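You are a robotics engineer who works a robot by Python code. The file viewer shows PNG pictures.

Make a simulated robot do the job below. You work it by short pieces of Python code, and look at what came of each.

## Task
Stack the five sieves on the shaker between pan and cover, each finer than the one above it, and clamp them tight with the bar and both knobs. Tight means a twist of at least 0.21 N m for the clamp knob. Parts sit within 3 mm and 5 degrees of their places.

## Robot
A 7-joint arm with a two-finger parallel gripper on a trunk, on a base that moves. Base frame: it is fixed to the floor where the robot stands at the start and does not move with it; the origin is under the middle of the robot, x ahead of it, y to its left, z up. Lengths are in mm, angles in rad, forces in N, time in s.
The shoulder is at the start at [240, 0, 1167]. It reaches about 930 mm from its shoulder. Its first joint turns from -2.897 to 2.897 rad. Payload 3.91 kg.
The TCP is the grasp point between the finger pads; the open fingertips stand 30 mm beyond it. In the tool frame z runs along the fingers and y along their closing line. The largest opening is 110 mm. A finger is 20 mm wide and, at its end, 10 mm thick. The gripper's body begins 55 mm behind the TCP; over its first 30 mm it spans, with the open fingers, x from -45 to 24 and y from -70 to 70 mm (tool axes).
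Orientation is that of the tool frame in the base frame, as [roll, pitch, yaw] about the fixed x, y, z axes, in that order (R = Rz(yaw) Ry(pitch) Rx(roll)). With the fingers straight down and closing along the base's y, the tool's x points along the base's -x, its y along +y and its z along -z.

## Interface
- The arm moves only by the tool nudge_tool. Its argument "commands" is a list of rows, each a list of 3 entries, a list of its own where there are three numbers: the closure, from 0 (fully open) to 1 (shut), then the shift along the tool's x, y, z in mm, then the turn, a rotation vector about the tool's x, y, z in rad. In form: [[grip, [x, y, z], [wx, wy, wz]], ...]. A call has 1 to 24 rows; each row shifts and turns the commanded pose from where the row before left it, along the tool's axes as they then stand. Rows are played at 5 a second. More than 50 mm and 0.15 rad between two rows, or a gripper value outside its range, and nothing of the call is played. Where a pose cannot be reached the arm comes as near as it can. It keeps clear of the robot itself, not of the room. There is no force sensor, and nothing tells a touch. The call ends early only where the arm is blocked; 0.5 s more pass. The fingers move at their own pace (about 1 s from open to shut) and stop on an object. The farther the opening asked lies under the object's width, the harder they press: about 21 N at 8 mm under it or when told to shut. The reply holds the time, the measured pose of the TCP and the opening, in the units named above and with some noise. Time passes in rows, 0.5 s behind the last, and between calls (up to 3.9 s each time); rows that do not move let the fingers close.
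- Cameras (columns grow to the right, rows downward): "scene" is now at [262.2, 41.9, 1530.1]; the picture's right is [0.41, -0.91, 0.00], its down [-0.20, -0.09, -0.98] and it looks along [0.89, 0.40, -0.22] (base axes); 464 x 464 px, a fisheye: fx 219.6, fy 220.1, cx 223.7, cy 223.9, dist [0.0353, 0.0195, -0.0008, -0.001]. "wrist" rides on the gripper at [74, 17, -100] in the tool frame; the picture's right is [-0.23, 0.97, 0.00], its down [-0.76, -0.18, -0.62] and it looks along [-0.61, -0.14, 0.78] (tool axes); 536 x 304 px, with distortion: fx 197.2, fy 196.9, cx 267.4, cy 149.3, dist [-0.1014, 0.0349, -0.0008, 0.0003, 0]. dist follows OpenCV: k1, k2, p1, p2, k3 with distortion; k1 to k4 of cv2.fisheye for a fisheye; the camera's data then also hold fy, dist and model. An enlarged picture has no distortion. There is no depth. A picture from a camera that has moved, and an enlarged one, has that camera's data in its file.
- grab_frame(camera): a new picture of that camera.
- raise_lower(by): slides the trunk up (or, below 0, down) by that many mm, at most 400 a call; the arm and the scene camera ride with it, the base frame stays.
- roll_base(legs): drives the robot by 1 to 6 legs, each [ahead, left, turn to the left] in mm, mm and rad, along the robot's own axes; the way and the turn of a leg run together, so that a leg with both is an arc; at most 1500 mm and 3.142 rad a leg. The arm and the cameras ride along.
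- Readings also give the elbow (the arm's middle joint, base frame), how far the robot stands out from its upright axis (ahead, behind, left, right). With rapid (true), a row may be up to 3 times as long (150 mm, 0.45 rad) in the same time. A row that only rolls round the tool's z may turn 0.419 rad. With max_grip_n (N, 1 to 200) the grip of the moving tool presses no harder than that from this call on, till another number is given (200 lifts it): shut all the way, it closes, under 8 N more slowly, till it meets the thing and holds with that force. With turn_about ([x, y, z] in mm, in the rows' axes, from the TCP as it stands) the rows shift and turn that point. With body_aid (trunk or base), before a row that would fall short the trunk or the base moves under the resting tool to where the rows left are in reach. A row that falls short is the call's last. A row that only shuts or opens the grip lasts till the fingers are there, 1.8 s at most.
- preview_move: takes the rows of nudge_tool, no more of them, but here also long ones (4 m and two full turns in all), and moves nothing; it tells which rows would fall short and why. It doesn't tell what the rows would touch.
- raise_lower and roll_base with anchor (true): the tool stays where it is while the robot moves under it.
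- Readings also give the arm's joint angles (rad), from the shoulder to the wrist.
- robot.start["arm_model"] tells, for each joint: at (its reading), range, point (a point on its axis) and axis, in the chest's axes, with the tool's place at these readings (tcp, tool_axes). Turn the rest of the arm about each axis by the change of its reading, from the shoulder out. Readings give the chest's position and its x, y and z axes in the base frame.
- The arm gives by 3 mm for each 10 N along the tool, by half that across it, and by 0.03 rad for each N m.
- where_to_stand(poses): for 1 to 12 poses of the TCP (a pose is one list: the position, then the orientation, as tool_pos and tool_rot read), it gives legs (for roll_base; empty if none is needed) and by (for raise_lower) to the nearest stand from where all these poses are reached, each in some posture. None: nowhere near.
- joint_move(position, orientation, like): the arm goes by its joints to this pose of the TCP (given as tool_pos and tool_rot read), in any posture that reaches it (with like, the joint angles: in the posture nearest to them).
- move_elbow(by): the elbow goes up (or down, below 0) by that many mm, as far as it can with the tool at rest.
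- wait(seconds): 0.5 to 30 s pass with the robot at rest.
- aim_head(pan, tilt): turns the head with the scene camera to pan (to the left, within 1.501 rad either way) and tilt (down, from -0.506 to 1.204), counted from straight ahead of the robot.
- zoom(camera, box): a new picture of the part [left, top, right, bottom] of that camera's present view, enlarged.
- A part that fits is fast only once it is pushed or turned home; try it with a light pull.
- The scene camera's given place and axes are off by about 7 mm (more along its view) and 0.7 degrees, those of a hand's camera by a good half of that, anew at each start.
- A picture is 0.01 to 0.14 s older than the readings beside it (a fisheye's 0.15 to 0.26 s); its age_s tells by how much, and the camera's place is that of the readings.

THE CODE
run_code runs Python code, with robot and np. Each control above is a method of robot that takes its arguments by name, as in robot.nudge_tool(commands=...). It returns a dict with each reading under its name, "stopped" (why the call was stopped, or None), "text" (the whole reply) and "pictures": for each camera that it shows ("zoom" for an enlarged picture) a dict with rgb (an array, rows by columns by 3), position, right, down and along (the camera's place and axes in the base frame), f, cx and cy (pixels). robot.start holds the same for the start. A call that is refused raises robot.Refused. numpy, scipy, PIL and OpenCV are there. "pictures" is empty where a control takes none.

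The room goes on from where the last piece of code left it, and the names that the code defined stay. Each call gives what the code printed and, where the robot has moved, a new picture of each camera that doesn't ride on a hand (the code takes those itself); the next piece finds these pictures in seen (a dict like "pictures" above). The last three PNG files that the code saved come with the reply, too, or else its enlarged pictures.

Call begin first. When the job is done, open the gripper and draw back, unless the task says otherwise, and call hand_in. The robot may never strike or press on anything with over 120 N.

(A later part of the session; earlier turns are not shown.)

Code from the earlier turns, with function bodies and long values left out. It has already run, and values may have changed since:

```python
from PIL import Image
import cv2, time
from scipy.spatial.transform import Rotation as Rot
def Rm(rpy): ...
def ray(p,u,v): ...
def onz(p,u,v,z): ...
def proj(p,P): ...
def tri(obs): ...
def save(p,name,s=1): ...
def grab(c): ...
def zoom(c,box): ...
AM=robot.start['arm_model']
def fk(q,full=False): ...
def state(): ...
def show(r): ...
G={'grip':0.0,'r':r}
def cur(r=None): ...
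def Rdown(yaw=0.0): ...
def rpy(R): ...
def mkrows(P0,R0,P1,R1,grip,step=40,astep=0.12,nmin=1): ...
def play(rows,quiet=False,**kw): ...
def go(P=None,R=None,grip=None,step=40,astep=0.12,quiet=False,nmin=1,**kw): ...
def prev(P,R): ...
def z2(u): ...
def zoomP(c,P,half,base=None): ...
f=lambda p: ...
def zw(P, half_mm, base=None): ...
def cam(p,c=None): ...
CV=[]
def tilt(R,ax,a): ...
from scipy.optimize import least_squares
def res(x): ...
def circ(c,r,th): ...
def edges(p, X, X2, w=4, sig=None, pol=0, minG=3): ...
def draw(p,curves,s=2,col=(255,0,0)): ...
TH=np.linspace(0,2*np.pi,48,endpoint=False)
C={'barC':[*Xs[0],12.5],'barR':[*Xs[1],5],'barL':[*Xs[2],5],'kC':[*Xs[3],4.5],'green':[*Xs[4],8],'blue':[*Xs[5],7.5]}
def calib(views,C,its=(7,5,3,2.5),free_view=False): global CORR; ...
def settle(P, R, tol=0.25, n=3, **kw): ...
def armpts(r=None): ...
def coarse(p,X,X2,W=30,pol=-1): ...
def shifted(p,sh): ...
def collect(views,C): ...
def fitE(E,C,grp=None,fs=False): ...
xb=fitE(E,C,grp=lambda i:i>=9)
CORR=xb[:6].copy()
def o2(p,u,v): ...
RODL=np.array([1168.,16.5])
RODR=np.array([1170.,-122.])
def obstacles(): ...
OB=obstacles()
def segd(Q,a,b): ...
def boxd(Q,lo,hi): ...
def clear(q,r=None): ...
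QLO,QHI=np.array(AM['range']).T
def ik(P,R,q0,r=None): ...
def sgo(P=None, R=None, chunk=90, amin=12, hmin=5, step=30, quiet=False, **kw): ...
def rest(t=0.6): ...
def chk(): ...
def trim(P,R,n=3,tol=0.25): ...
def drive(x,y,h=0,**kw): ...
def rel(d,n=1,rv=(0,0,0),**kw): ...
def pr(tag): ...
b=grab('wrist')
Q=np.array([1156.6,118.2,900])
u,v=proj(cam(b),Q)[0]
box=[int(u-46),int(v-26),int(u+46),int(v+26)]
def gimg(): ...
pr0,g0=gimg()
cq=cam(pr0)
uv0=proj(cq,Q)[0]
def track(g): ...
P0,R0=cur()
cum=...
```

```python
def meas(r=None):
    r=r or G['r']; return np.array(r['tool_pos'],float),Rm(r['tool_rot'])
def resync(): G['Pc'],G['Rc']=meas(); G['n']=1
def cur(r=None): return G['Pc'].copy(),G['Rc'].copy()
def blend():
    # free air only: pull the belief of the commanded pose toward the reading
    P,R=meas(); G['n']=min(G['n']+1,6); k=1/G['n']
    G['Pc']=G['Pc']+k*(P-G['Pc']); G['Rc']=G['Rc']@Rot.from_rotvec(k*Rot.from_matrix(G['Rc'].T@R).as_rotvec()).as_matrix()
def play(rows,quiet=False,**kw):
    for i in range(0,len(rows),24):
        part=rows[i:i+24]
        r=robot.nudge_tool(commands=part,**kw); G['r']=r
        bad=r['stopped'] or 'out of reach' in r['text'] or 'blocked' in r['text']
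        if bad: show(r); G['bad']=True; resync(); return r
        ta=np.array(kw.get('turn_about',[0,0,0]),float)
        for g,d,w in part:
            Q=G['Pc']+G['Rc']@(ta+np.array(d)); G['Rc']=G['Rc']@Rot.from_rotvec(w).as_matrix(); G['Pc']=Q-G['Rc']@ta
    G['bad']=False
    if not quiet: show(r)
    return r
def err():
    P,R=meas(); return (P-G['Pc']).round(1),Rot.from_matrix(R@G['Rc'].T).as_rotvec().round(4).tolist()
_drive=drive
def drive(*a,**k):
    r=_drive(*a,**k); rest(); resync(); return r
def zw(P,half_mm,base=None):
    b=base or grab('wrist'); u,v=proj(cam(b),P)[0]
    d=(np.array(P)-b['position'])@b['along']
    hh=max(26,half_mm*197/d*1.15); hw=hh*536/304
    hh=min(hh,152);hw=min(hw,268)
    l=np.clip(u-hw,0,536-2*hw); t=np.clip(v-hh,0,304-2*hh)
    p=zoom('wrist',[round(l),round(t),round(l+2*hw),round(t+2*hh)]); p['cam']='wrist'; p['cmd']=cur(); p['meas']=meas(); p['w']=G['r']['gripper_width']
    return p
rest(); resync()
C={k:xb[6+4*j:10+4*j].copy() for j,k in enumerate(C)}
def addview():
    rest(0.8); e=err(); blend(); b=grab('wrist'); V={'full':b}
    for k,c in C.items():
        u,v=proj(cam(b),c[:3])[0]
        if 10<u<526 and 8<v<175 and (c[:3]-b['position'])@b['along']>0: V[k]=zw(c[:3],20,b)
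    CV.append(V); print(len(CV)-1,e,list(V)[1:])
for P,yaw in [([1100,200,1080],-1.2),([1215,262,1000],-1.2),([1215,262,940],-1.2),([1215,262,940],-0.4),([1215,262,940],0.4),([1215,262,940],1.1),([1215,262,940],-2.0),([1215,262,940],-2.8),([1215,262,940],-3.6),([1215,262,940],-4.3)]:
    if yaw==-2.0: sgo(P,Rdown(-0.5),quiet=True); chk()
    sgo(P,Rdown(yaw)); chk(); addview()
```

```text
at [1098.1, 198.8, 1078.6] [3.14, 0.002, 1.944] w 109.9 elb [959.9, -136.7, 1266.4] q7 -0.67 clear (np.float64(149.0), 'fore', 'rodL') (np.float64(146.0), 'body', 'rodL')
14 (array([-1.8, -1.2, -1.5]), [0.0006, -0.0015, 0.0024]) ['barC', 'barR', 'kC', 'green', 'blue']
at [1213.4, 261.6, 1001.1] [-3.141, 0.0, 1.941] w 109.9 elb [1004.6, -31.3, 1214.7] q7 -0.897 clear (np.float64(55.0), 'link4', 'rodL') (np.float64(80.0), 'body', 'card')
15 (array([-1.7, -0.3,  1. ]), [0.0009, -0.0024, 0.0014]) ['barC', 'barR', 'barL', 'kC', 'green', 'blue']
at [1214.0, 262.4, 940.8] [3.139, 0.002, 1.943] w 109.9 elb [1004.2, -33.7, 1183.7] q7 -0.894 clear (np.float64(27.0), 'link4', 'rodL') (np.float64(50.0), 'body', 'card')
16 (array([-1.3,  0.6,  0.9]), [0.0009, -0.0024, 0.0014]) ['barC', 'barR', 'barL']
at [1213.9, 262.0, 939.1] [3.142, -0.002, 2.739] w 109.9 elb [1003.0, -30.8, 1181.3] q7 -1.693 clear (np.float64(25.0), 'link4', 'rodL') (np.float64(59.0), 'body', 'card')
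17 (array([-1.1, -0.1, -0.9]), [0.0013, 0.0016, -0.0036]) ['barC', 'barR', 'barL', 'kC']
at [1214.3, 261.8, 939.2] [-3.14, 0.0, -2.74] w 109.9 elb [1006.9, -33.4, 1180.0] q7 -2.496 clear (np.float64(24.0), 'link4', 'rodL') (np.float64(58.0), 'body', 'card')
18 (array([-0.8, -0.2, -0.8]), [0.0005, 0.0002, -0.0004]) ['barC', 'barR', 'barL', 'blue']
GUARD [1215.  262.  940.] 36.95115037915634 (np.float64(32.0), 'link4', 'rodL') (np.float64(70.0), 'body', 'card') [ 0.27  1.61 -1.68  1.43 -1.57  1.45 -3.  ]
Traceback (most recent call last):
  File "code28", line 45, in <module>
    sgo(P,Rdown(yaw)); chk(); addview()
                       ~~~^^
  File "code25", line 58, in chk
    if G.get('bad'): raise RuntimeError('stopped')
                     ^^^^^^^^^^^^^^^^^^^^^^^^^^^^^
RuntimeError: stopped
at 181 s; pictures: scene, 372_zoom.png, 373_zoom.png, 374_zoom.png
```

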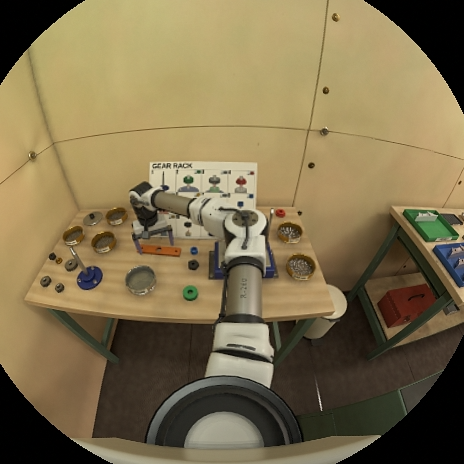

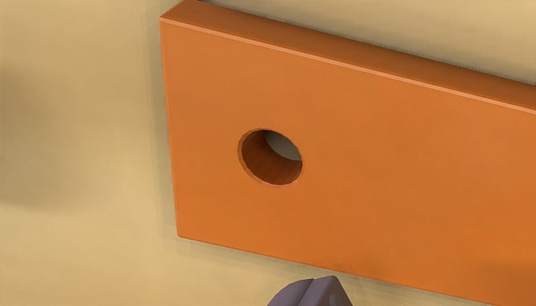

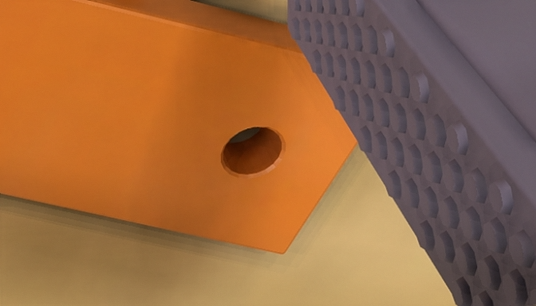

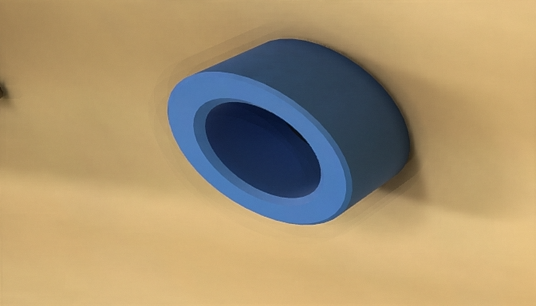

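```python
import os
def tiny(): Image.fromarray(np.zeros((4,4,3),np.uint8)).save('t.png')
G['bad']=False
for P,yaw in [([1215,262,940],-0.8),([1215,262,940],-1.6),([1215,262,940],-2.3),([1215,262,940],-3.0),([1215,262,940],-3.7),([1215,262,940],-4.4),([1215,262,1020],-4.4),([1130,230,1060],-3.6),([1200,340,1060],-2.6),([1210,400,1070],-1.4),([1080,380,1120],-0.6),([1030,150,1030],0.2),([1080,60,1200],0.4),([1100,180,980],-0.4)]:
    sgo(P,Rdown(yaw)); chk(); addview()
tiny()
```

```text
at [1215.4, 260.9, 939.7] [-3.138, 0.001, 2.341] w 109.9 elb [1006.8, -30.4, 1185.1] q7 -1.297 clear (np.float64(25.0), 'link4', 'rodL') (np.float64(46.0), 'body', 'card')
19 (array([ 0.3, -1.1, -0.2]), [-0.0004, 0.0033, -0.0016]) ['barC', 'barR', 'barL', 'green']
at [1214.6, 263.0, 940.4] [-3.139, 0.008, 1.539] w 109.9 elb [1003.9, -28.6, 1189.1] q7 -0.496 clear (np.float64(29.0), 'link4', 'rodL') (np.float64(56.0), 'body', 'card')
20 (array([-0.4,  1. ,  0.4]), [-0.009, 0.0018, 0.0014]) ['barC', 'barR']
at [1214.6, 263.1, 940.1] [3.14, 0.005, 0.842] w 109.9 elb [1007.3, -27.3, 1192.4] q7 0.202 clear (np.float64(31.0), 'link4', 'rodL') (np.float64(56.0), 'body', 'card')
21 (array([-0.4,  1. , -0.1]), [-0.0041, 0.0029, 0.0004]) ['barC', 'barR', 'barL', 'blue']
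at [1215.2, 261.8, 939.8] [3.141, 0.006, 0.14] w 109.9 elb [1004.7, -28.1, 1196.5] q7 0.897 clear (np.float64(32.0), 'link4', 'rodL') (np.float64(47.0), 'cam', 'card')
22 (array([ 0.2, -0.2, -0.3]), [-0.0014, 0.0059, 0.0004]) ['barC', 'barR', 'barL', 'kC', 'blue']
at [1215.0, 262.5, 939.7] [-3.141, 0.005, -0.559] w 109.9 elb [1004.9, -29.7, 1201.8] q7 1.595 clear (np.float64(35.0), 'link4', 'rodL') (np.float64(66.0), 'body', 'card')
23 (array([0.1, 0.4, 0. ]), [0.0021, 0.0022, 0.0054]) ['barC', 'barR', 'barL', 'kC', 'green']
at [1214.0, 260.6, 939.9] [3.137, 0.0, -1.263] w 109.9 elb [1003.7, -25.1, 1209.5] q7 2.293 clear (np.float64(40.0), 'link4', 'rodL') (np.float64(52.0), 'body', 'card')
24 (array([-0.9, -1.4, -0.1]), [-0.0043, 0.0034, 0.0004]) ['barC', 'barL']
at [1214.8, 260.7, 1020.5] [3.137, -0.003, -1.258] w 109.9 elb [997.2, -25.3, 1248.3] q7 2.276 clear (np.float64(84.0), 'link4', 'rodL') (np.float64(93.0), 'body', 'card')
25 (array([ 1.3, -0.3, -0.1]), [-0.0043, 0.0034, 0.0004]) ['barC', 'barL']
at [1131.9, 230.5, 1060.0] [-3.138, -0.005, -0.463] w 109.9 elb [973.8, -95.7, 1274.7] q7 1.682 clear (np.float64(105.0), 'link4', 'rodL') (np.float64(135.0), 'cam', 'rodL')
26 (array([ 1.9,  0.7, -0.2]), [0.0019, -0.0043, -0.0066]) ['barC', 'barL', 'green']
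at [1201.0, 339.5, 1057.6] [3.138, 0.002, 0.542] w 109.9 elb [1001.5, 40.0, 1238.9] q7 0.541 clear (np.float64(107.0), 'link4', 'rodL') (np.float64(131.0), 'cam', 'card')
27 (array([ 1. , -0.7, -2.1]), [-0.0015, -0.0044, -0.0036]) ['barC', 'barR', 'barL', 'kC', 'blue']
at [1210.1, 400.5, 1070.9] [-3.14, 0.001, 1.739] w 109.9 elb [989.1, 116.5, 1230.1] q7 -0.735 clear (np.float64(131.0), 'link4', 'rodL') (np.float64(131.0), 'body', 'card')
28 (array([0.1, 0.5, 0.8]), [0.0003, -0.0016, -0.0046]) ['barC', 'barR', 'barL']
at [1080.1, 381.0, 1119.6] [3.142, 0.001, 2.54] w 109.9 elb [996.8, 33.0, 1262.7] q7 -1.114 clear (np.float64(144.0), 'link4', 'rodL') (np.float64(144.0), 'body', 'post')
29 (array([ 0.2,  0.6, -0.6]), [-0.0011, -0.0005, 0.0004]) ['barC', 'barR', 'barL', 'kC', 'green']
at [1028.5, 149.9, 1030.1] [3.136, -0.001, -2.94] w 109.9 elb [934.4, -198.3, 1187.6] q7 -1.934 clear (np.float64(121.0), 'link4', 'rodL') (np.float64(107.0), 'body', 'rodL')
30 (array([-1.1, -0.2,  0.2]), [0.0033, 0.0017, -0.0004]) ['kC', 'green']
at [1078.3, 60.0, 1200.1] [3.138, 0.003, -2.741] w 109.9 elb [888.4, -225.7, 1284.9] q7 -2.464 clear (np.float64(138.0), 'wrist', 'rodL') (np.float64(75.0), 'body', 'rodL')
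31 (array([-1.2, -0. ,  0. ]), [0.0026, -0.0021, -0.0004]) ['barC', 'barR', 'barL', 'kC', 'green', 'blue']
at [1098.7, 177.1, 979.8] [-3.14, 0.0, 2.74] w 109.9 elb [960.2, -152.8, 1216.4] q7 -1.464 clear (np.float64(87.0), 'fore', 'rodL') (np.float64(56.0), 'body', 'rodL')
32 (array([-1.2, -2.9, -0. ]), [-0.0002, 0.0012, 0.0004]) ['barC', 'barR', 'barL', 'kC', 'green']
at 225 s; pictures: scene
```

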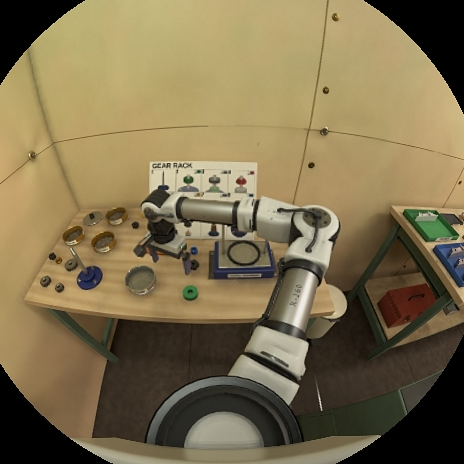

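```python
from scipy.sparse import lil_matrix
views=[(i,p) for i,V in enumerate(CV) for k,p in V.items() if k!='full']
def collect(views,C):
    E=[]
    for i,p in views:
        for j,k in enumerate(C):
            c=C[k]; X=circ(c[:3],c[3],TH); X2=circ(c[:3],c[3],TH+.01)
            a=proj(cam(p),X)
            if a[:,0].min()<3 or a[:,0].max()>532 or a[:,1].min()<3 or a[:,1].max()>300: continue
            d=(c[:3]-p['position'])@p['along']
            if d<0: continue
            sh,sc=coarse(p,X,X2,W=int(min(45,5+4.5*p['f']/d)))
            ok,e,n=edges(shifted(p,sh),X,X2,w=3,pol=-1,minG=4)
            if ok.sum()>32 and sc>5: E.append((i,p,j,TH[ok][::2],e[ok][::2],n[ok][::2]))
    return E
E=collect(views,C); print(len(E),sorted(set(e[0] for e in E)))
CAMT=np.array([74,17,-100.])
def viewfix(q,p,dv):
    # small world-frame error of the tool's pose, about the TCP
    A=np.stack([p['right'],p['down'],p['along']],1)
    tcp=np.array(p['position'])+A@A0.T@(-CAMT)
    Rr=Rot.from_rotvec(dv[3:]).as_matrix(); q=dict(q)
    q['position']=tcp+dv[:3]+Rr@(q['position']-tcp)
    for k in ('right','down','along'): q[k]=Rr@q[k]
    return q
w0=robot.start['pictures']['wrist']; A0=Rm(robot.start['tool_rot']).T@np.stack([w0['right'],w0['down'],w0['along']],1); print(A0)
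def BA(E,C):
    names=list(C); m=6+4*len(names); ids=sorted(set(e[0] for e in E)); ix={i:k for k,i in enumerate(ids)}; g0=m+6*len(ids)
    grp=lambda i:0 if i<9 else (1 if i<14 else 2)
    def res(x,split=False):
        out=[]
        for i,p,j,th,e,n in E:
            c=x[6+4*j:10+4*j]; dv=x[m+6*ix[i]:m+6*ix[i]+6].copy()
            if grp(i)<2: dv[:3]+=x[g0+3*grp(i):g0+3*grp(i)+3]
            q=viewfix(cam(p,x[:6]),p,dv); sc=((c[:3]-q['position'])@q['along'])/p['f']
            out.append(((proj(q,circ(c[:3],c[3],th))-e)*n).sum(1)*sc/0.35)
        if split: return out
        return np.r_[np.concatenate(out),(x[m:g0].reshape(-1,6)/[.6,.6,.6,.002,.002,.002]).ravel(),x[:6]/[4,4,4,.007,.007,.007],x[g0:]/2]
    x0=np.r_[CORR,np.concatenate([C[k] for k in names]),np.zeros(6*len(ids)+6)]
    N=len(res(x0)); S=lil_matrix((N,len(x0)),dtype=int); a=0
    for i,p,j,th,e,n in E:
        b=a+len(th); S[a:b,:6]=1; S[a:b,6+4*j:10+4*j]=1; S[a:b,m+6*ix[i]:m+6*ix[i]+6]=1; S[a:b,g0:]=1; a=b
    for k in range(6*len(ids)): S[a+k,m+k]=1
    a+=6*len(ids)
    for k in range(6): S[a+k,k]=1; S[a+6+k,g0+k]=1
    from scipy.optimize._numdiff import approx_derivative
    x=x0.copy()
    for it in range(8):
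        f=res(x); J=approx_derivative(res,x,method='2-point',abs_step=1e-5,sparsity=S).toarray()
        wt=np.ones(N); ne=N-6*len(ids)-12; wt[:ne]=1/np.sqrt(1+(f[:ne]/0.6)**2)
        H=(J*wt[:,None]**2).T@J; dx=-np.linalg.solve(H,J.T@(wt**2*f)); x+=dx
    sd=np.sqrt(np.diag(np.linalg.inv(H)))
    print(np.round(x[:6],4).tolist(),'sd',np.round(sd[:6],4).tolist(),'med',np.median(abs(f[:ne]))*.35)
    print(x[6:m].reshape(-1,4)); print('view sd',np.std(x[m:g0].reshape(-1,6),0).round(4).tolist(),x[g0:])
    return x
xd=BA(E,C); print('in tool',A0@xd[:3],A0@xd[3:6])
tiny()
```

```text
146 [0, 1, 2, 3, 4, 5, 6, 7, 8, 9, 10, 11, 12, 13, 14, 15, 16, 17, 18, 19, 20, 21, 22, 23, 24, 25, 26, 27, 28, 29, 30, 31, 32]
[[-0.226 -0.762 -0.607]
 [ 0.974 -0.176 -0.142]
 [ 0.001 -0.623  0.782]]
[1.534, 1.1642, 1.2864, -0.0073, -0.0129, 0.0048] sd [0.2331, 0.8649, 1.0806, 0.0008, 0.0012, 0.0014] med 0.04061134189512453
[[1228.475  260.408  888.752   11.905]
 [1221.787  190.859  888.804    4.742]
 [1235.172  330.042  888.776    4.748]
 [1153.662  118.391  900.184    5.397]
 [1042.542  118.919  896.187    8.423]
 [1226.204  122.61   896.254    8.435]]
view sd [0.4267, 0.469, 0.3893, 0.0007, 0.0006, 0.0008] [-0.08   0.42   0.137  0.322  0.762 -0.695]
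in tool [-2.015  1.107  0.282] [ 0.009 -0.006  0.012]
at 225 s; pictures: none, as the robot has not moved
```

```python
CORR=xd[:6].copy(); C={k:xd[6+4*j:10+4*j].copy() for j,k in enumerate(C)}
def line(a,b,n=12): return np.linspace(np.array(a,float),np.array(b,float),n)
def t2w(p,L): P,R=p['meas']; return np.array(L,float)@R.T+P
P,R=meas(); ims=[]
for s_ in (-1,1):
    p=zw(P+R@[0,s_*57,22],18); y=s_*54.95
    cs=[line([10,y,0],[10,y,30]),line([-10,y,0],[-10,y,30]),line([-10,y,30],[10,y,30]),line([10,y,30],[10,y+s_*10,30])]
    ims.append(draw(p,[t2w(p,c) for c in cs],1)[:304])
save(np.hstack(ims),'a.png',1.5)
YS=np.radians(-114)
PV=[]
for P,yaw in [([1085,290,1010],-0.4),([1085,290,1010],YS),([1075,290,975],YS)]:
    sgo(P,Rdown(yaw)); chk(); rest(); blend(); PV.append(zw([1083,290,900],62))
save(np.vstack([cv2.resize(p['rgb'],None,fx=1.6,fy=1.6,interpolation=cv2.INTER_CUBIC) for p in PV]),'b.png')
```

```text
at [1086.1, 290.9, 1009.4] [-3.14, 0.0, 2.741] w 109.9 elb [997.8, -57.8, 1230.3] q7 -1.328 clear (np.float64(93.0), 'link4', 'rodL') (np.float64(142.0), 'body', 'post')
at [1086.0, 291.5, 1009.8] [-3.138, 0.001, 1.154] w 109.9 elb [989.2, -53.4, 1260.8] q7 0.237 clear (np.float64(104.0), 'link4', 'rodL') (np.float64(128.0), 'cam', 'post')
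at [1075.6, 290.7, 973.7] [-3.139, 0.002, 1.148] w 109.9 elb [995.3, -55.3, 1248.4] q7 0.284 clear (np.float64(100.0), 'link4', 'rodL') (np.float64(137.0), 'cam', 'post')
at 233 s; pictures: scene, a.png, b.png
```

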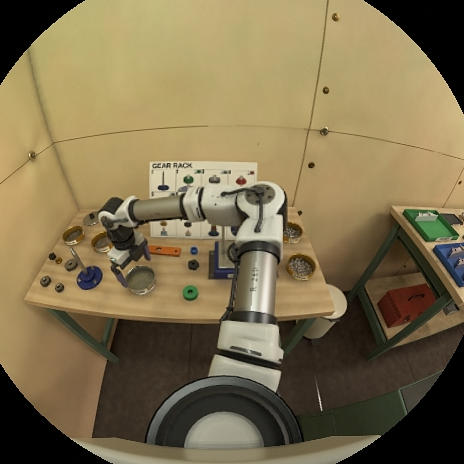

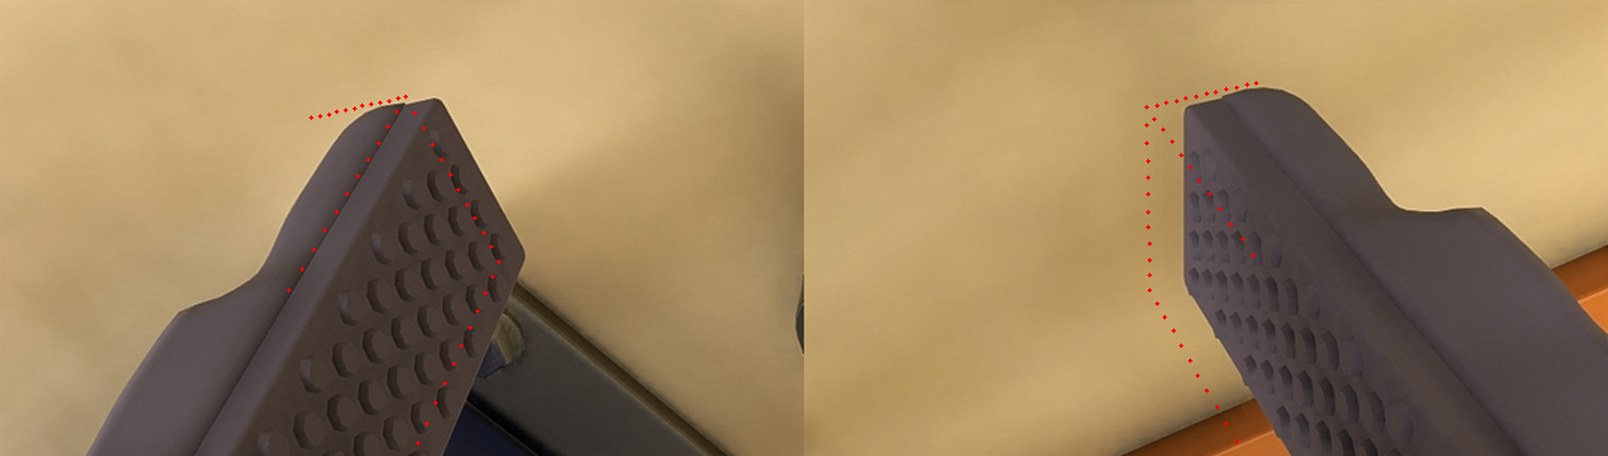

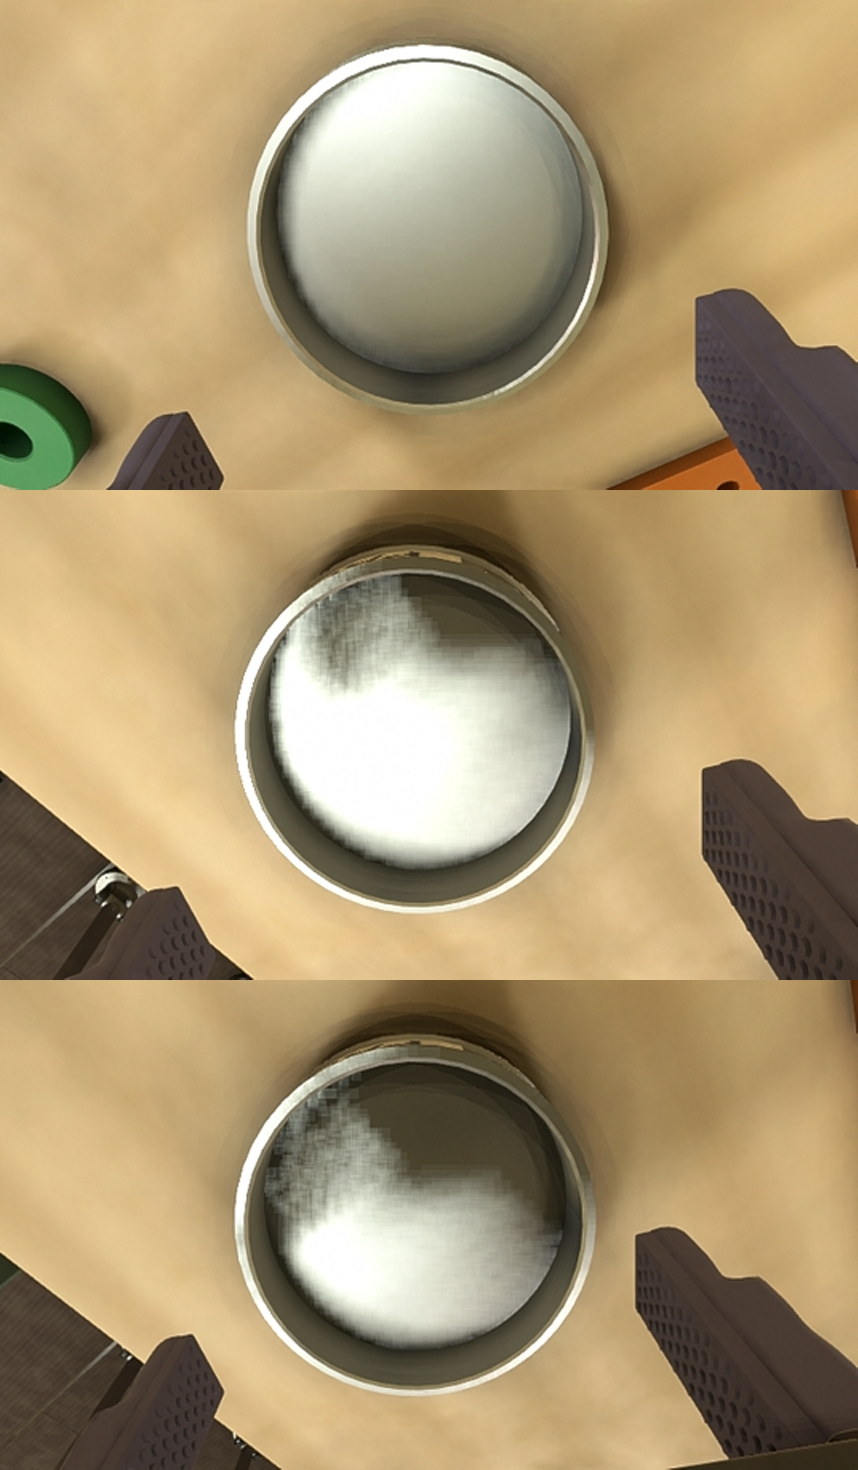

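```python
def camR(p):
    A=np.stack([p['right'],p['down'],p['along']],1); U,_,Vt=np.linalg.svd(A); return U@Vt
rowsA=[];rowsT=[]
for i in range(14,33):
    p=[v for k,v in CV[i].items() if k!='full'][0]
    Pm,Rm_=p['meas'];Pc,Rc=p['cmd']
    rowsA.append(Rm_.T@camR(p)); 
    print(i,Rm_.T@(p['position']-Pm),Rc.T@(p['position']-Pc),Rot.from_matrix(Rm_.T@camR(p)@A0.T).as_rotvec().round(4).tolist())
```

```text
14 [  72.965   18.421 -100.871] [  72.755   17.195 -100.136] [-0.0017, -0.0021, 0.0011]
15 [  72.845   17.428 -100.655] [  73.086   16.057 -101.353] [-0.0007, 0.0001, -0.0001]
16 [ 71.063  17.587 -99.055] [ 71.855  16.574 -99.764] [-0.0008, -0.0016, 0.0003]
17 [  70.063   16.985 -101.65 ] [  70.63   16.72 -101.05] [0.0001, 0.0011, 0.0012]
18 [  72.274   15.276 -100.591] [ 72.948  15.357 -99.932] [-0.0004, 0.0003, 0.0006]
19 [ 73.21   18.927 -99.503] [ 72.187  18.78  -99.417] [-0.0024, -0.003, -0.003]
20 [ 71.453  18.339 -99.076] [ 73.039  18.028 -98.848] [0.0008, 0.0022, 0.0003]
21 [ 73.849  19.215 -98.759] [ 74.666  18.337 -98.377] [-0.0021, 0.0013, -0.0]
22 [ 75.641  16.514 -99.746] [ 76.287  16.628 -99.125] [0.0009, 0.0009, -0.0003]
23 [ 74.666  17.247 -99.135] [ 74.885  16.631 -98.939] [-0.0023, -0.0013, 0.0049]
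24 [  74.336   14.945 -100.21 ] [  74.97    15.609 -100.367] [0.0016, 0.0001, 0.0021]
25 [  74.083   18.332 -100.395] [  74.408   16.969 -100.567] [-0.0002, -0.0026, 0.0011]
26 [ 73.711  17.297 -99.642] [ 74.524  16.774 -99.606] [-0.002, -0.0003, 0.0024]
27 [  74.588   16.975 -101.616] [  74.696   17.822 -100.102] [-0.0009, -0.0007, 0.0017]
28 [ 72.186  17.744 -99.972] [  72.514   18.04  -100.662] [0.0006, -0.0007, 0.0025]
29 [  72.561   18.348 -100.684] [  72.796   18.879 -100.114] [0.0003, 0.001, 0.0014]
30 [ 72.958  17.44  -98.865] [ 73.801  17.188 -99.144] [-0.0001, -0.0017, 0.0016]
31 [ 71.354  16.848 -99.188] [ 72.517  17.13  -99.032] [-0.0023, 0.0021, 0.0028]
32 [ 72.489  19.955 -99.239] [ 72.393  17.364 -99.29 ] [-0.0016, -0.0001, 0.0013]
at 233 s; pictures: none, as the robot has not moved
```

```python
A_=[];b_=[];RR=[]
for i in range(14,33):
    p=[v for k,v in CV[i].items() if k!='full'][0]; Pm,Rm_=p['meas']
    A_.append(np.c_[np.eye(3)[:,:2],Rm_.T[:,:2],[0,0,1]]); b_.append(Rm_.T@(p['position']-Pm)); RR.append(Rm_.T@camR(p))
sol=np.linalg.lstsq(np.vstack(A_),np.concatenate(b_),rcond=None)[0]; print(sol)
CAMT=np.array([sol[0],sol[1],sol[4]]); A0=Rot.from_matrix(np.array(RR)).mean().as_matrix(); print(CAMT,A0)
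def toolof(p):
    R=camR(p)@A0.T; return np.array(p['position'])-R@CAMT,R
def meas(r=None): return toolof(grab('wrist'))
def t2w(p,L): P,R=toolof(p); return np.array(L,float)@R.T+P
def w2t(p,X): P,R=toolof(p); return (np.array(X,float)-P)@R
def fingers():
    P,R=meas(); ims=[]; hw=G['r']['gripper_width']/2
    for s_ in (-1,1):
        p=zw(P+R@[0,s_*(hw+2),22],18); y=s_*hw
        cs=[line([10,y,0],[10,y,30]),line([-10,y,0],[-10,y,30]),line([-10,y,30],[10,y,30]),line([10,y,30],[10,y+s_*10,30])]
        ims.append(draw(p,[t2w(p,c) for c in cs],2)[:608])
    return np.hstack(ims)
save(fingers(),'a.png'); print(err())
```

```text
[ 73.181  17.32    1.217  -0.238 -99.939]
[ 73.181  17.32  -99.939] [[-0.227 -0.762 -0.607]
 [ 0.974 -0.178 -0.142]
 [ 0.    -0.623  0.782]]
(array([1. , 0.3, 0.8]), [-0.0002, 0.0024, -0.0037])
at 233 s; pictures: none, as the robot has not moved
```

View /workdir/runs/start0/a.png

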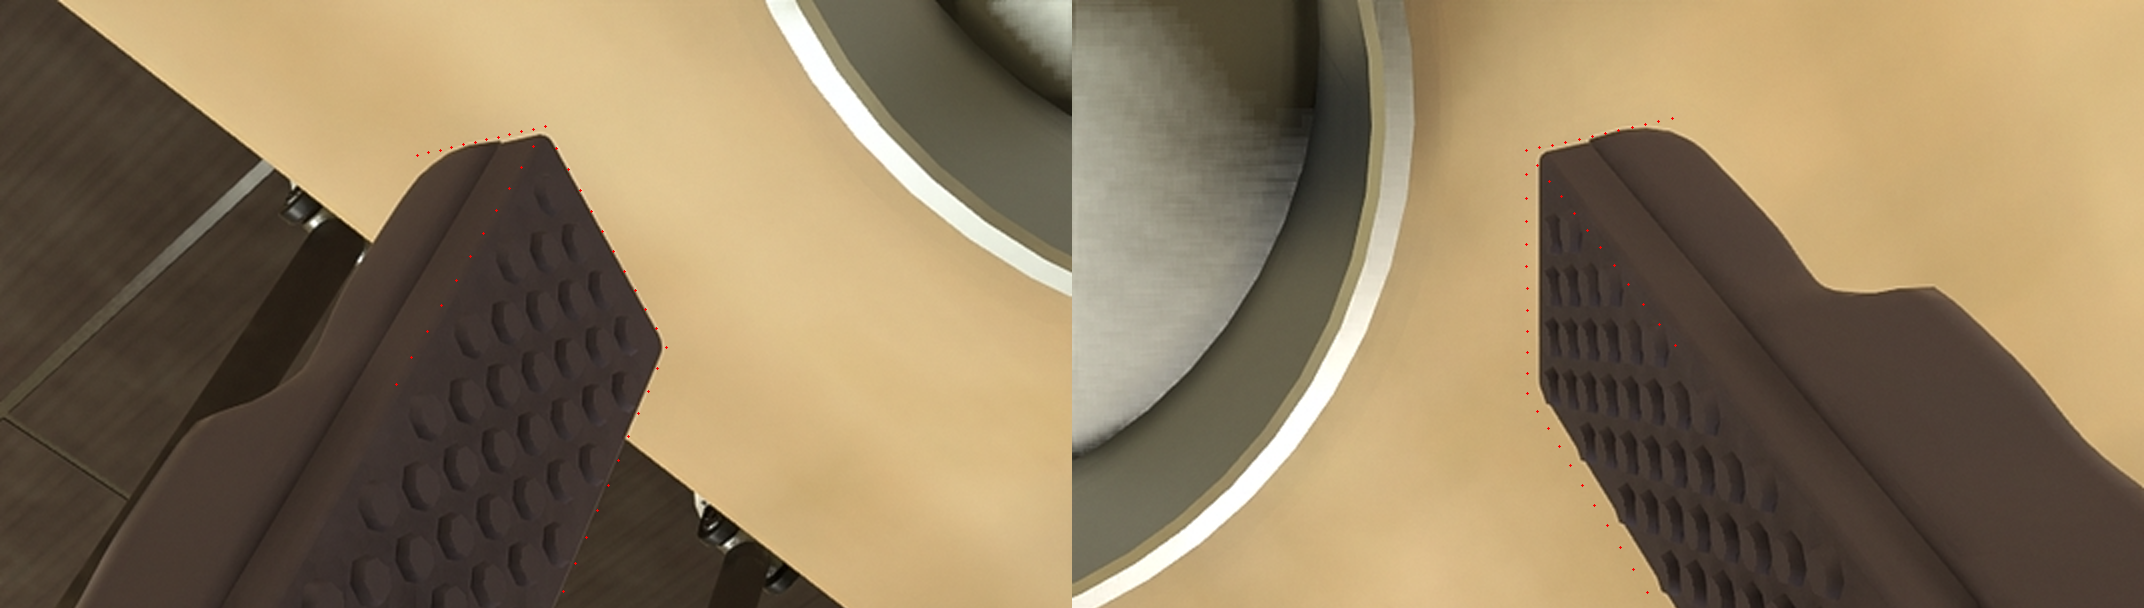

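```python
TH2=np.linspace(0,2*np.pi,120,endpoint=False)
def fitc(ps,c,r,free='xyzr',ws=(10,5,3,2),pol=0,sel=None,verbose=True,minG=3):
    x=np.r_[c,r].astype(float); idx=['xyzr'.index(k) for k in free]
    for w in ws:
        E=[]
        for p in ps:
            X=circ(x[:3],x[3],TH2); ok,e,n=edges(p,X,circ(x[:3],x[3],TH2+.01),w=w,pol=pol,minG=minG)
            if sel is not None: ok&=sel(p,X,x)
            E.append((cam(p),TH2[ok],e[ok],n[ok]))
        def res(y):
            z=x.copy(); z[idx]=y
            return np.concatenate([((proj(q,circ(z[:3],z[3],th))-e)*n).sum(1)*((z[:3]-q['position'])@q['along'])/q['f'] for q,th,e,n in E if len(th)])
        s=least_squares(res,x[idx],loss='cauchy',f_scale=0.25); x[idx]=s.x
    if verbose: print('circle',x.round(2),'n',len(s.fun),'inl',int((abs(s.fun)<0.3).sum()),'med',np.median(abs(s.fun)).round(2))
    return x
def c3(p,pts,z,s=1):
    X=np.array([onz(cam(p),(u+.5)/s-.5,(v+.5)/s-.5,z) for u,v in pts])
    a=np.linalg.lstsq(np.c_[2*X[:,:2],np.ones(len(X))],(X[:,:2]**2).sum(1),rcond=None)[0]
    return np.array([a[0],a[1],z,np.sqrt(a[2]+a[0]**2+a[1]**2)])
for z in (905,910,915):
    print(c3(PV[0],[(247,225),(608,225),(428,43),(430,415)],z,1.6),c3(PV[1],[(235,735-490),(595,735-490),(415,913-490),(300,600-490)],z,1.6),c3(PV[2],[(235,1215-980),(595,1215-980),(415,1397-980)],z,1.6))
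c=c3(PV[0],[(247,225),(608,225),(428,43),(430,415)],910,1.6)
pan=fitc(PV,c[:3],c[3],ws=(4,3,2))
save(np.vstack([draw(p,[circ(pan[:3],pan[3],TH)],2) for p in PV[::2]]),'a.png')
```

```text
[1081.335  290.12   905.      54.029] [1077.733  290.14   905.      54.089] [1077.204  289.163  905.      54.538]
[1080.038  291.207  910.      52.701] [1079.059  291.576  910.      52.772] [1078.535  290.883  910.      52.935]
[1078.741  292.294  915.      51.372] [1080.386  293.012  915.      51.455] [1079.866  292.604  915.      51.332]
circle [1080.76  290.48  907.21   53.3 ] n 321 inl 204 med 0.16
at 233 s; pictures: a.png
```

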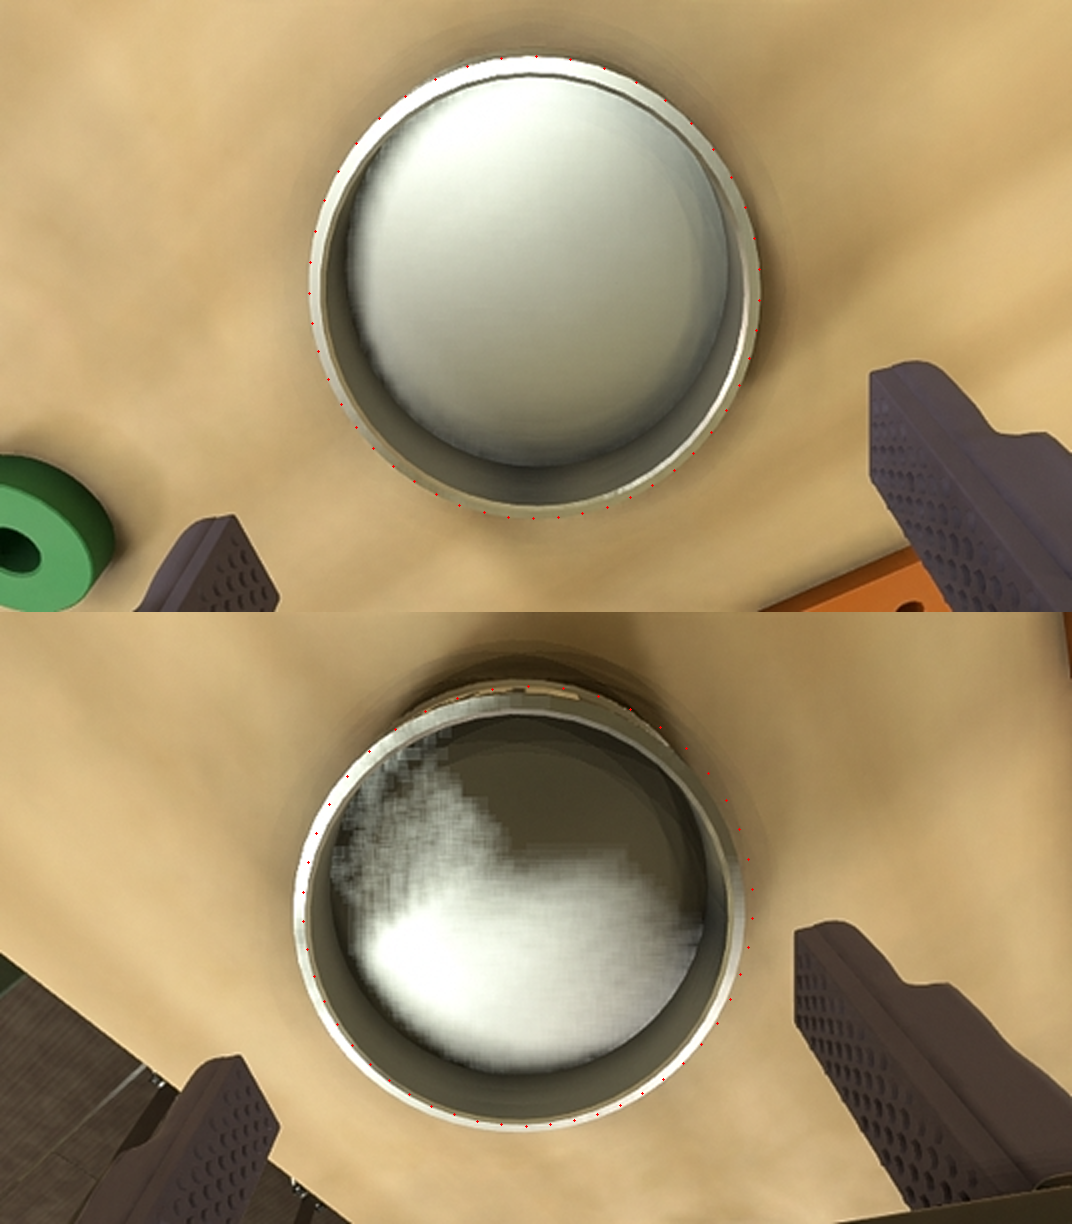

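```python
R=tilt(Rdown(0),[0,1,0],-0.6)
sgo([980,290,1000],Rdown(0)); chk()
sgo([965,290,935],R); chk(); rest(); blend()
b=grab('wrist'); sv1=zw([1079,291,895],35); sv2=zw([1248,513,895],35)
save(b,'a.png',2); save(sv1,'b.png',2.5); save(sv2,'c.png',2.5)
```

```text
at [981.0, 289.0, 1000.6] [3.141, -0.001, 3.14] w 109.9 elb [991.6, -68.8, 1236.8] q7 -1.442 clear (np.float64(108.0), 'link4', 'rodL') (np.float64(122.0), 'cam', 'post')
at [964.8, 289.0, 936.2] [3.141, 0.605, 3.136] w 109.9 elb [999.9, -6.1, 1249.9] q7 -0.869 clear (np.float64(142.0), 'link4', 'rodL') (np.float64(181.0), 'body', 'post')
at 241 s; pictures: scene, a.png, b.png, c.png
```

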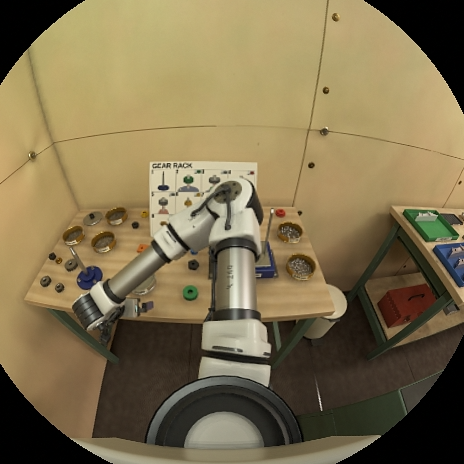

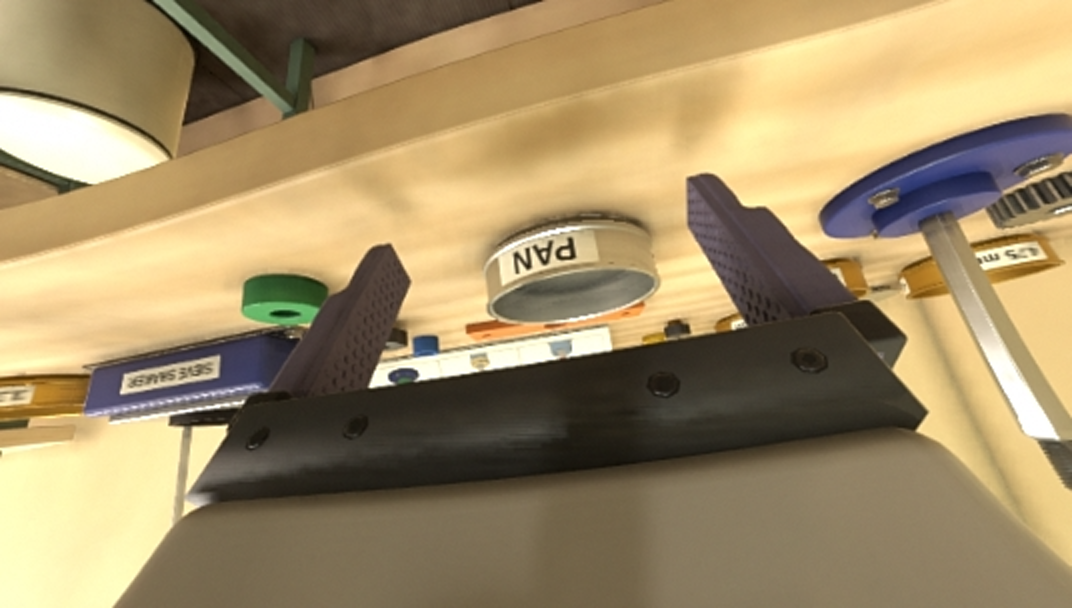

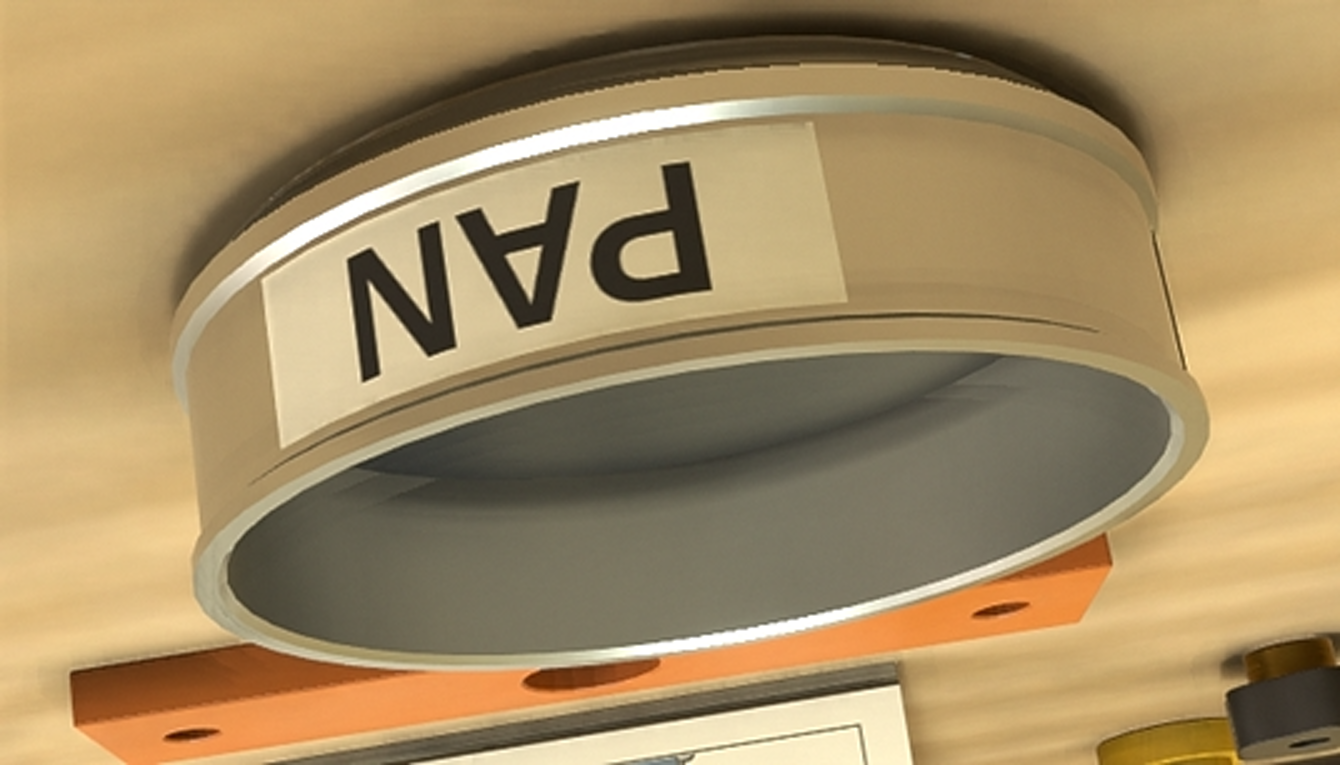

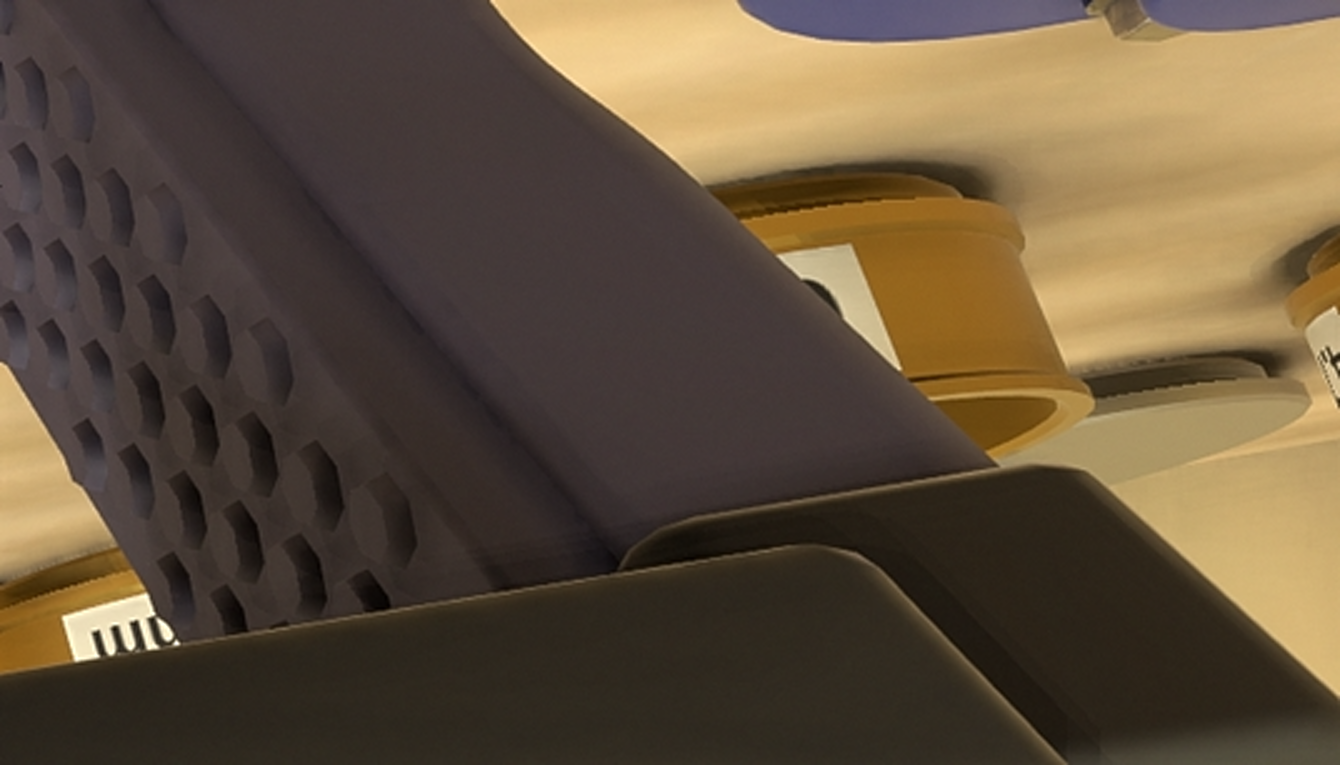

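```python
def fitpts(sets,x0,free='xyzr'):
    x=np.array(x0,float); idx=['xyzr'.index(k) for k in free]; th=np.linspace(0,2*np.pi,1440)
    def res(y):
        z=x.copy(); z[idx]=y; out=[]
        for p,pts,s in sets:
            q=cam(p); a=proj(q,circ(z[:3],z[3],th)); sc=((z[:3]-q['position'])@q['along'])/q['f']
            for u,v in pts:
                e=np.array([(u+.5)/s-.5,(v+.5)/s-.5]); i=min(np.argmin(((a-e)**2).sum(1)),1438); t=a[i+1]-a[i]; t/=np.linalg.norm(t)
                out.append(((e-a[i])@[t[1],-t[0]])*sc)
        return np.array(out)
    s=least_squares(res,x[idx],diff_step=1e-5); x[idx]=s.x; print(x.round(2),s.fun.round(1)); return x
inner=fitpts([(sv1,[(228,578),(1170,420),(950,351),(500,653),(600,402),(850,598)],2.5),(PV[0],[(328,290),(745,290),(535,505),(535,75)],2),(PV[2],[(311,915-612),(728,915-612),(525,1118-612),(525,716-612)],2)],[1079,291,913,49])
outer=fitpts([(sv1,[(193,580),(1210,418)],2.5),(PV[0],[(309,290),(761,290),(535,518)],2),(PV[2],[(293,915-612),(746,915-612),(525,1132-612)],2)],[1079,291,912,52])
lb=fitpts([(sv1,[(840,63),(500,110),(300,197),(1050,90)],2.5)],[*inner[:2],888,52],'z')
sk=fitpts([(sv1,[(800,35),(500,80),(320,162),(1000,66)],2.5)],[*inner[:2],881,47],'zr')
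```

```text
[1079.57  291.87  911.11   48.47] [-0.7  0.1  0.   0.5  1.4  1.3  0.4 -0.1 -0.  -0.3 -0.2 -0.1  0.2  0.1]
[1079.46  291.67  911.56   52.41] [-0.1  0.2  0.3  0.1  0.1 -0.3 -0.1 -0.1]
[1079.57  291.87  885.34   52.  ] [ 0.1 -0.2  0.1 -0. ]
[1079.57  291.87  879.06   45.96] [ 0.1 -0.1 -0.1  0. ]
at 241 s; pictures: none, as the robot has not moved
```

```python
sgo([980,290,1020],Rdown(0),quiet=True); chk()
sgo([1060,200,1185],Rdown(-0.5)); chk()
SH=[]
for P,yaw in [([1150,-53,1185],0.0),([1169,-53,1180],-1.0),([1169,-53,1175],YS),([1169,-53,1180],-3.14)]:
    sgo(P,Rdown(yaw)); chk(); rest(); blend(); b=grab('wrist')
    SH.append(dict(full=b,ring=zw([1169,-53,938],62,b),L=zw([*RODL,1118],12,b),R=zw([*RODR,1118],12,b)))
save(np.vstack([np.hstack([v[k]['rgb'][:304] for k in ('ring','L','R')]) for v in SH]),'a.png')
```

```text
at [1058.1, 199.7, 1185.6] [-3.137, 0.002, 2.64] w 109.9 elb [938.8, -134.0, 1323.0] q7 -1.333 clear (np.float64(162.0), 'link4', 'rodL') (np.float64(183.0), 'body', 'rodL')
at [1150.3, -53.5, 1184.6] [3.139, -0.004, 3.138] w 109.9 elb [865.2, -247.8, 1284.1] q7 -2.443 clear (np.float64(155.0), 'wrist', 'rodL') (np.float64(114.0), 'body', 'rodL')
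at [1168.4, -50.3, 1180.8] [-3.139, 0.001, 2.139] w 109.9 elb [867.7, -235.4, 1306.1] q7 -1.497 clear (np.float64(155.0), 'wrist', 'rodL') (np.float64(111.0), 'body', 'rodR')
at [1168.6, -50.3, 1175.3] [3.139, 0.001, 1.155] w 109.9 elb [860.6, -230.8, 1319.5] q7 -0.534 clear (np.float64(152.0), 'wrist', 'rodL') (np.float64(108.0), 'body', 'rodR')
at [1169.7, -52.6, 1181.5] [3.139, -0.001, 0.002] w 109.9 elb [859.1, -229.6, 1327.6] q7 0.604 clear (np.float64(154.0), 'wrist', 'rodL') (np.float64(109.0), 'body', 'rodL')
at 259 s; pictures: scene, a.png
```

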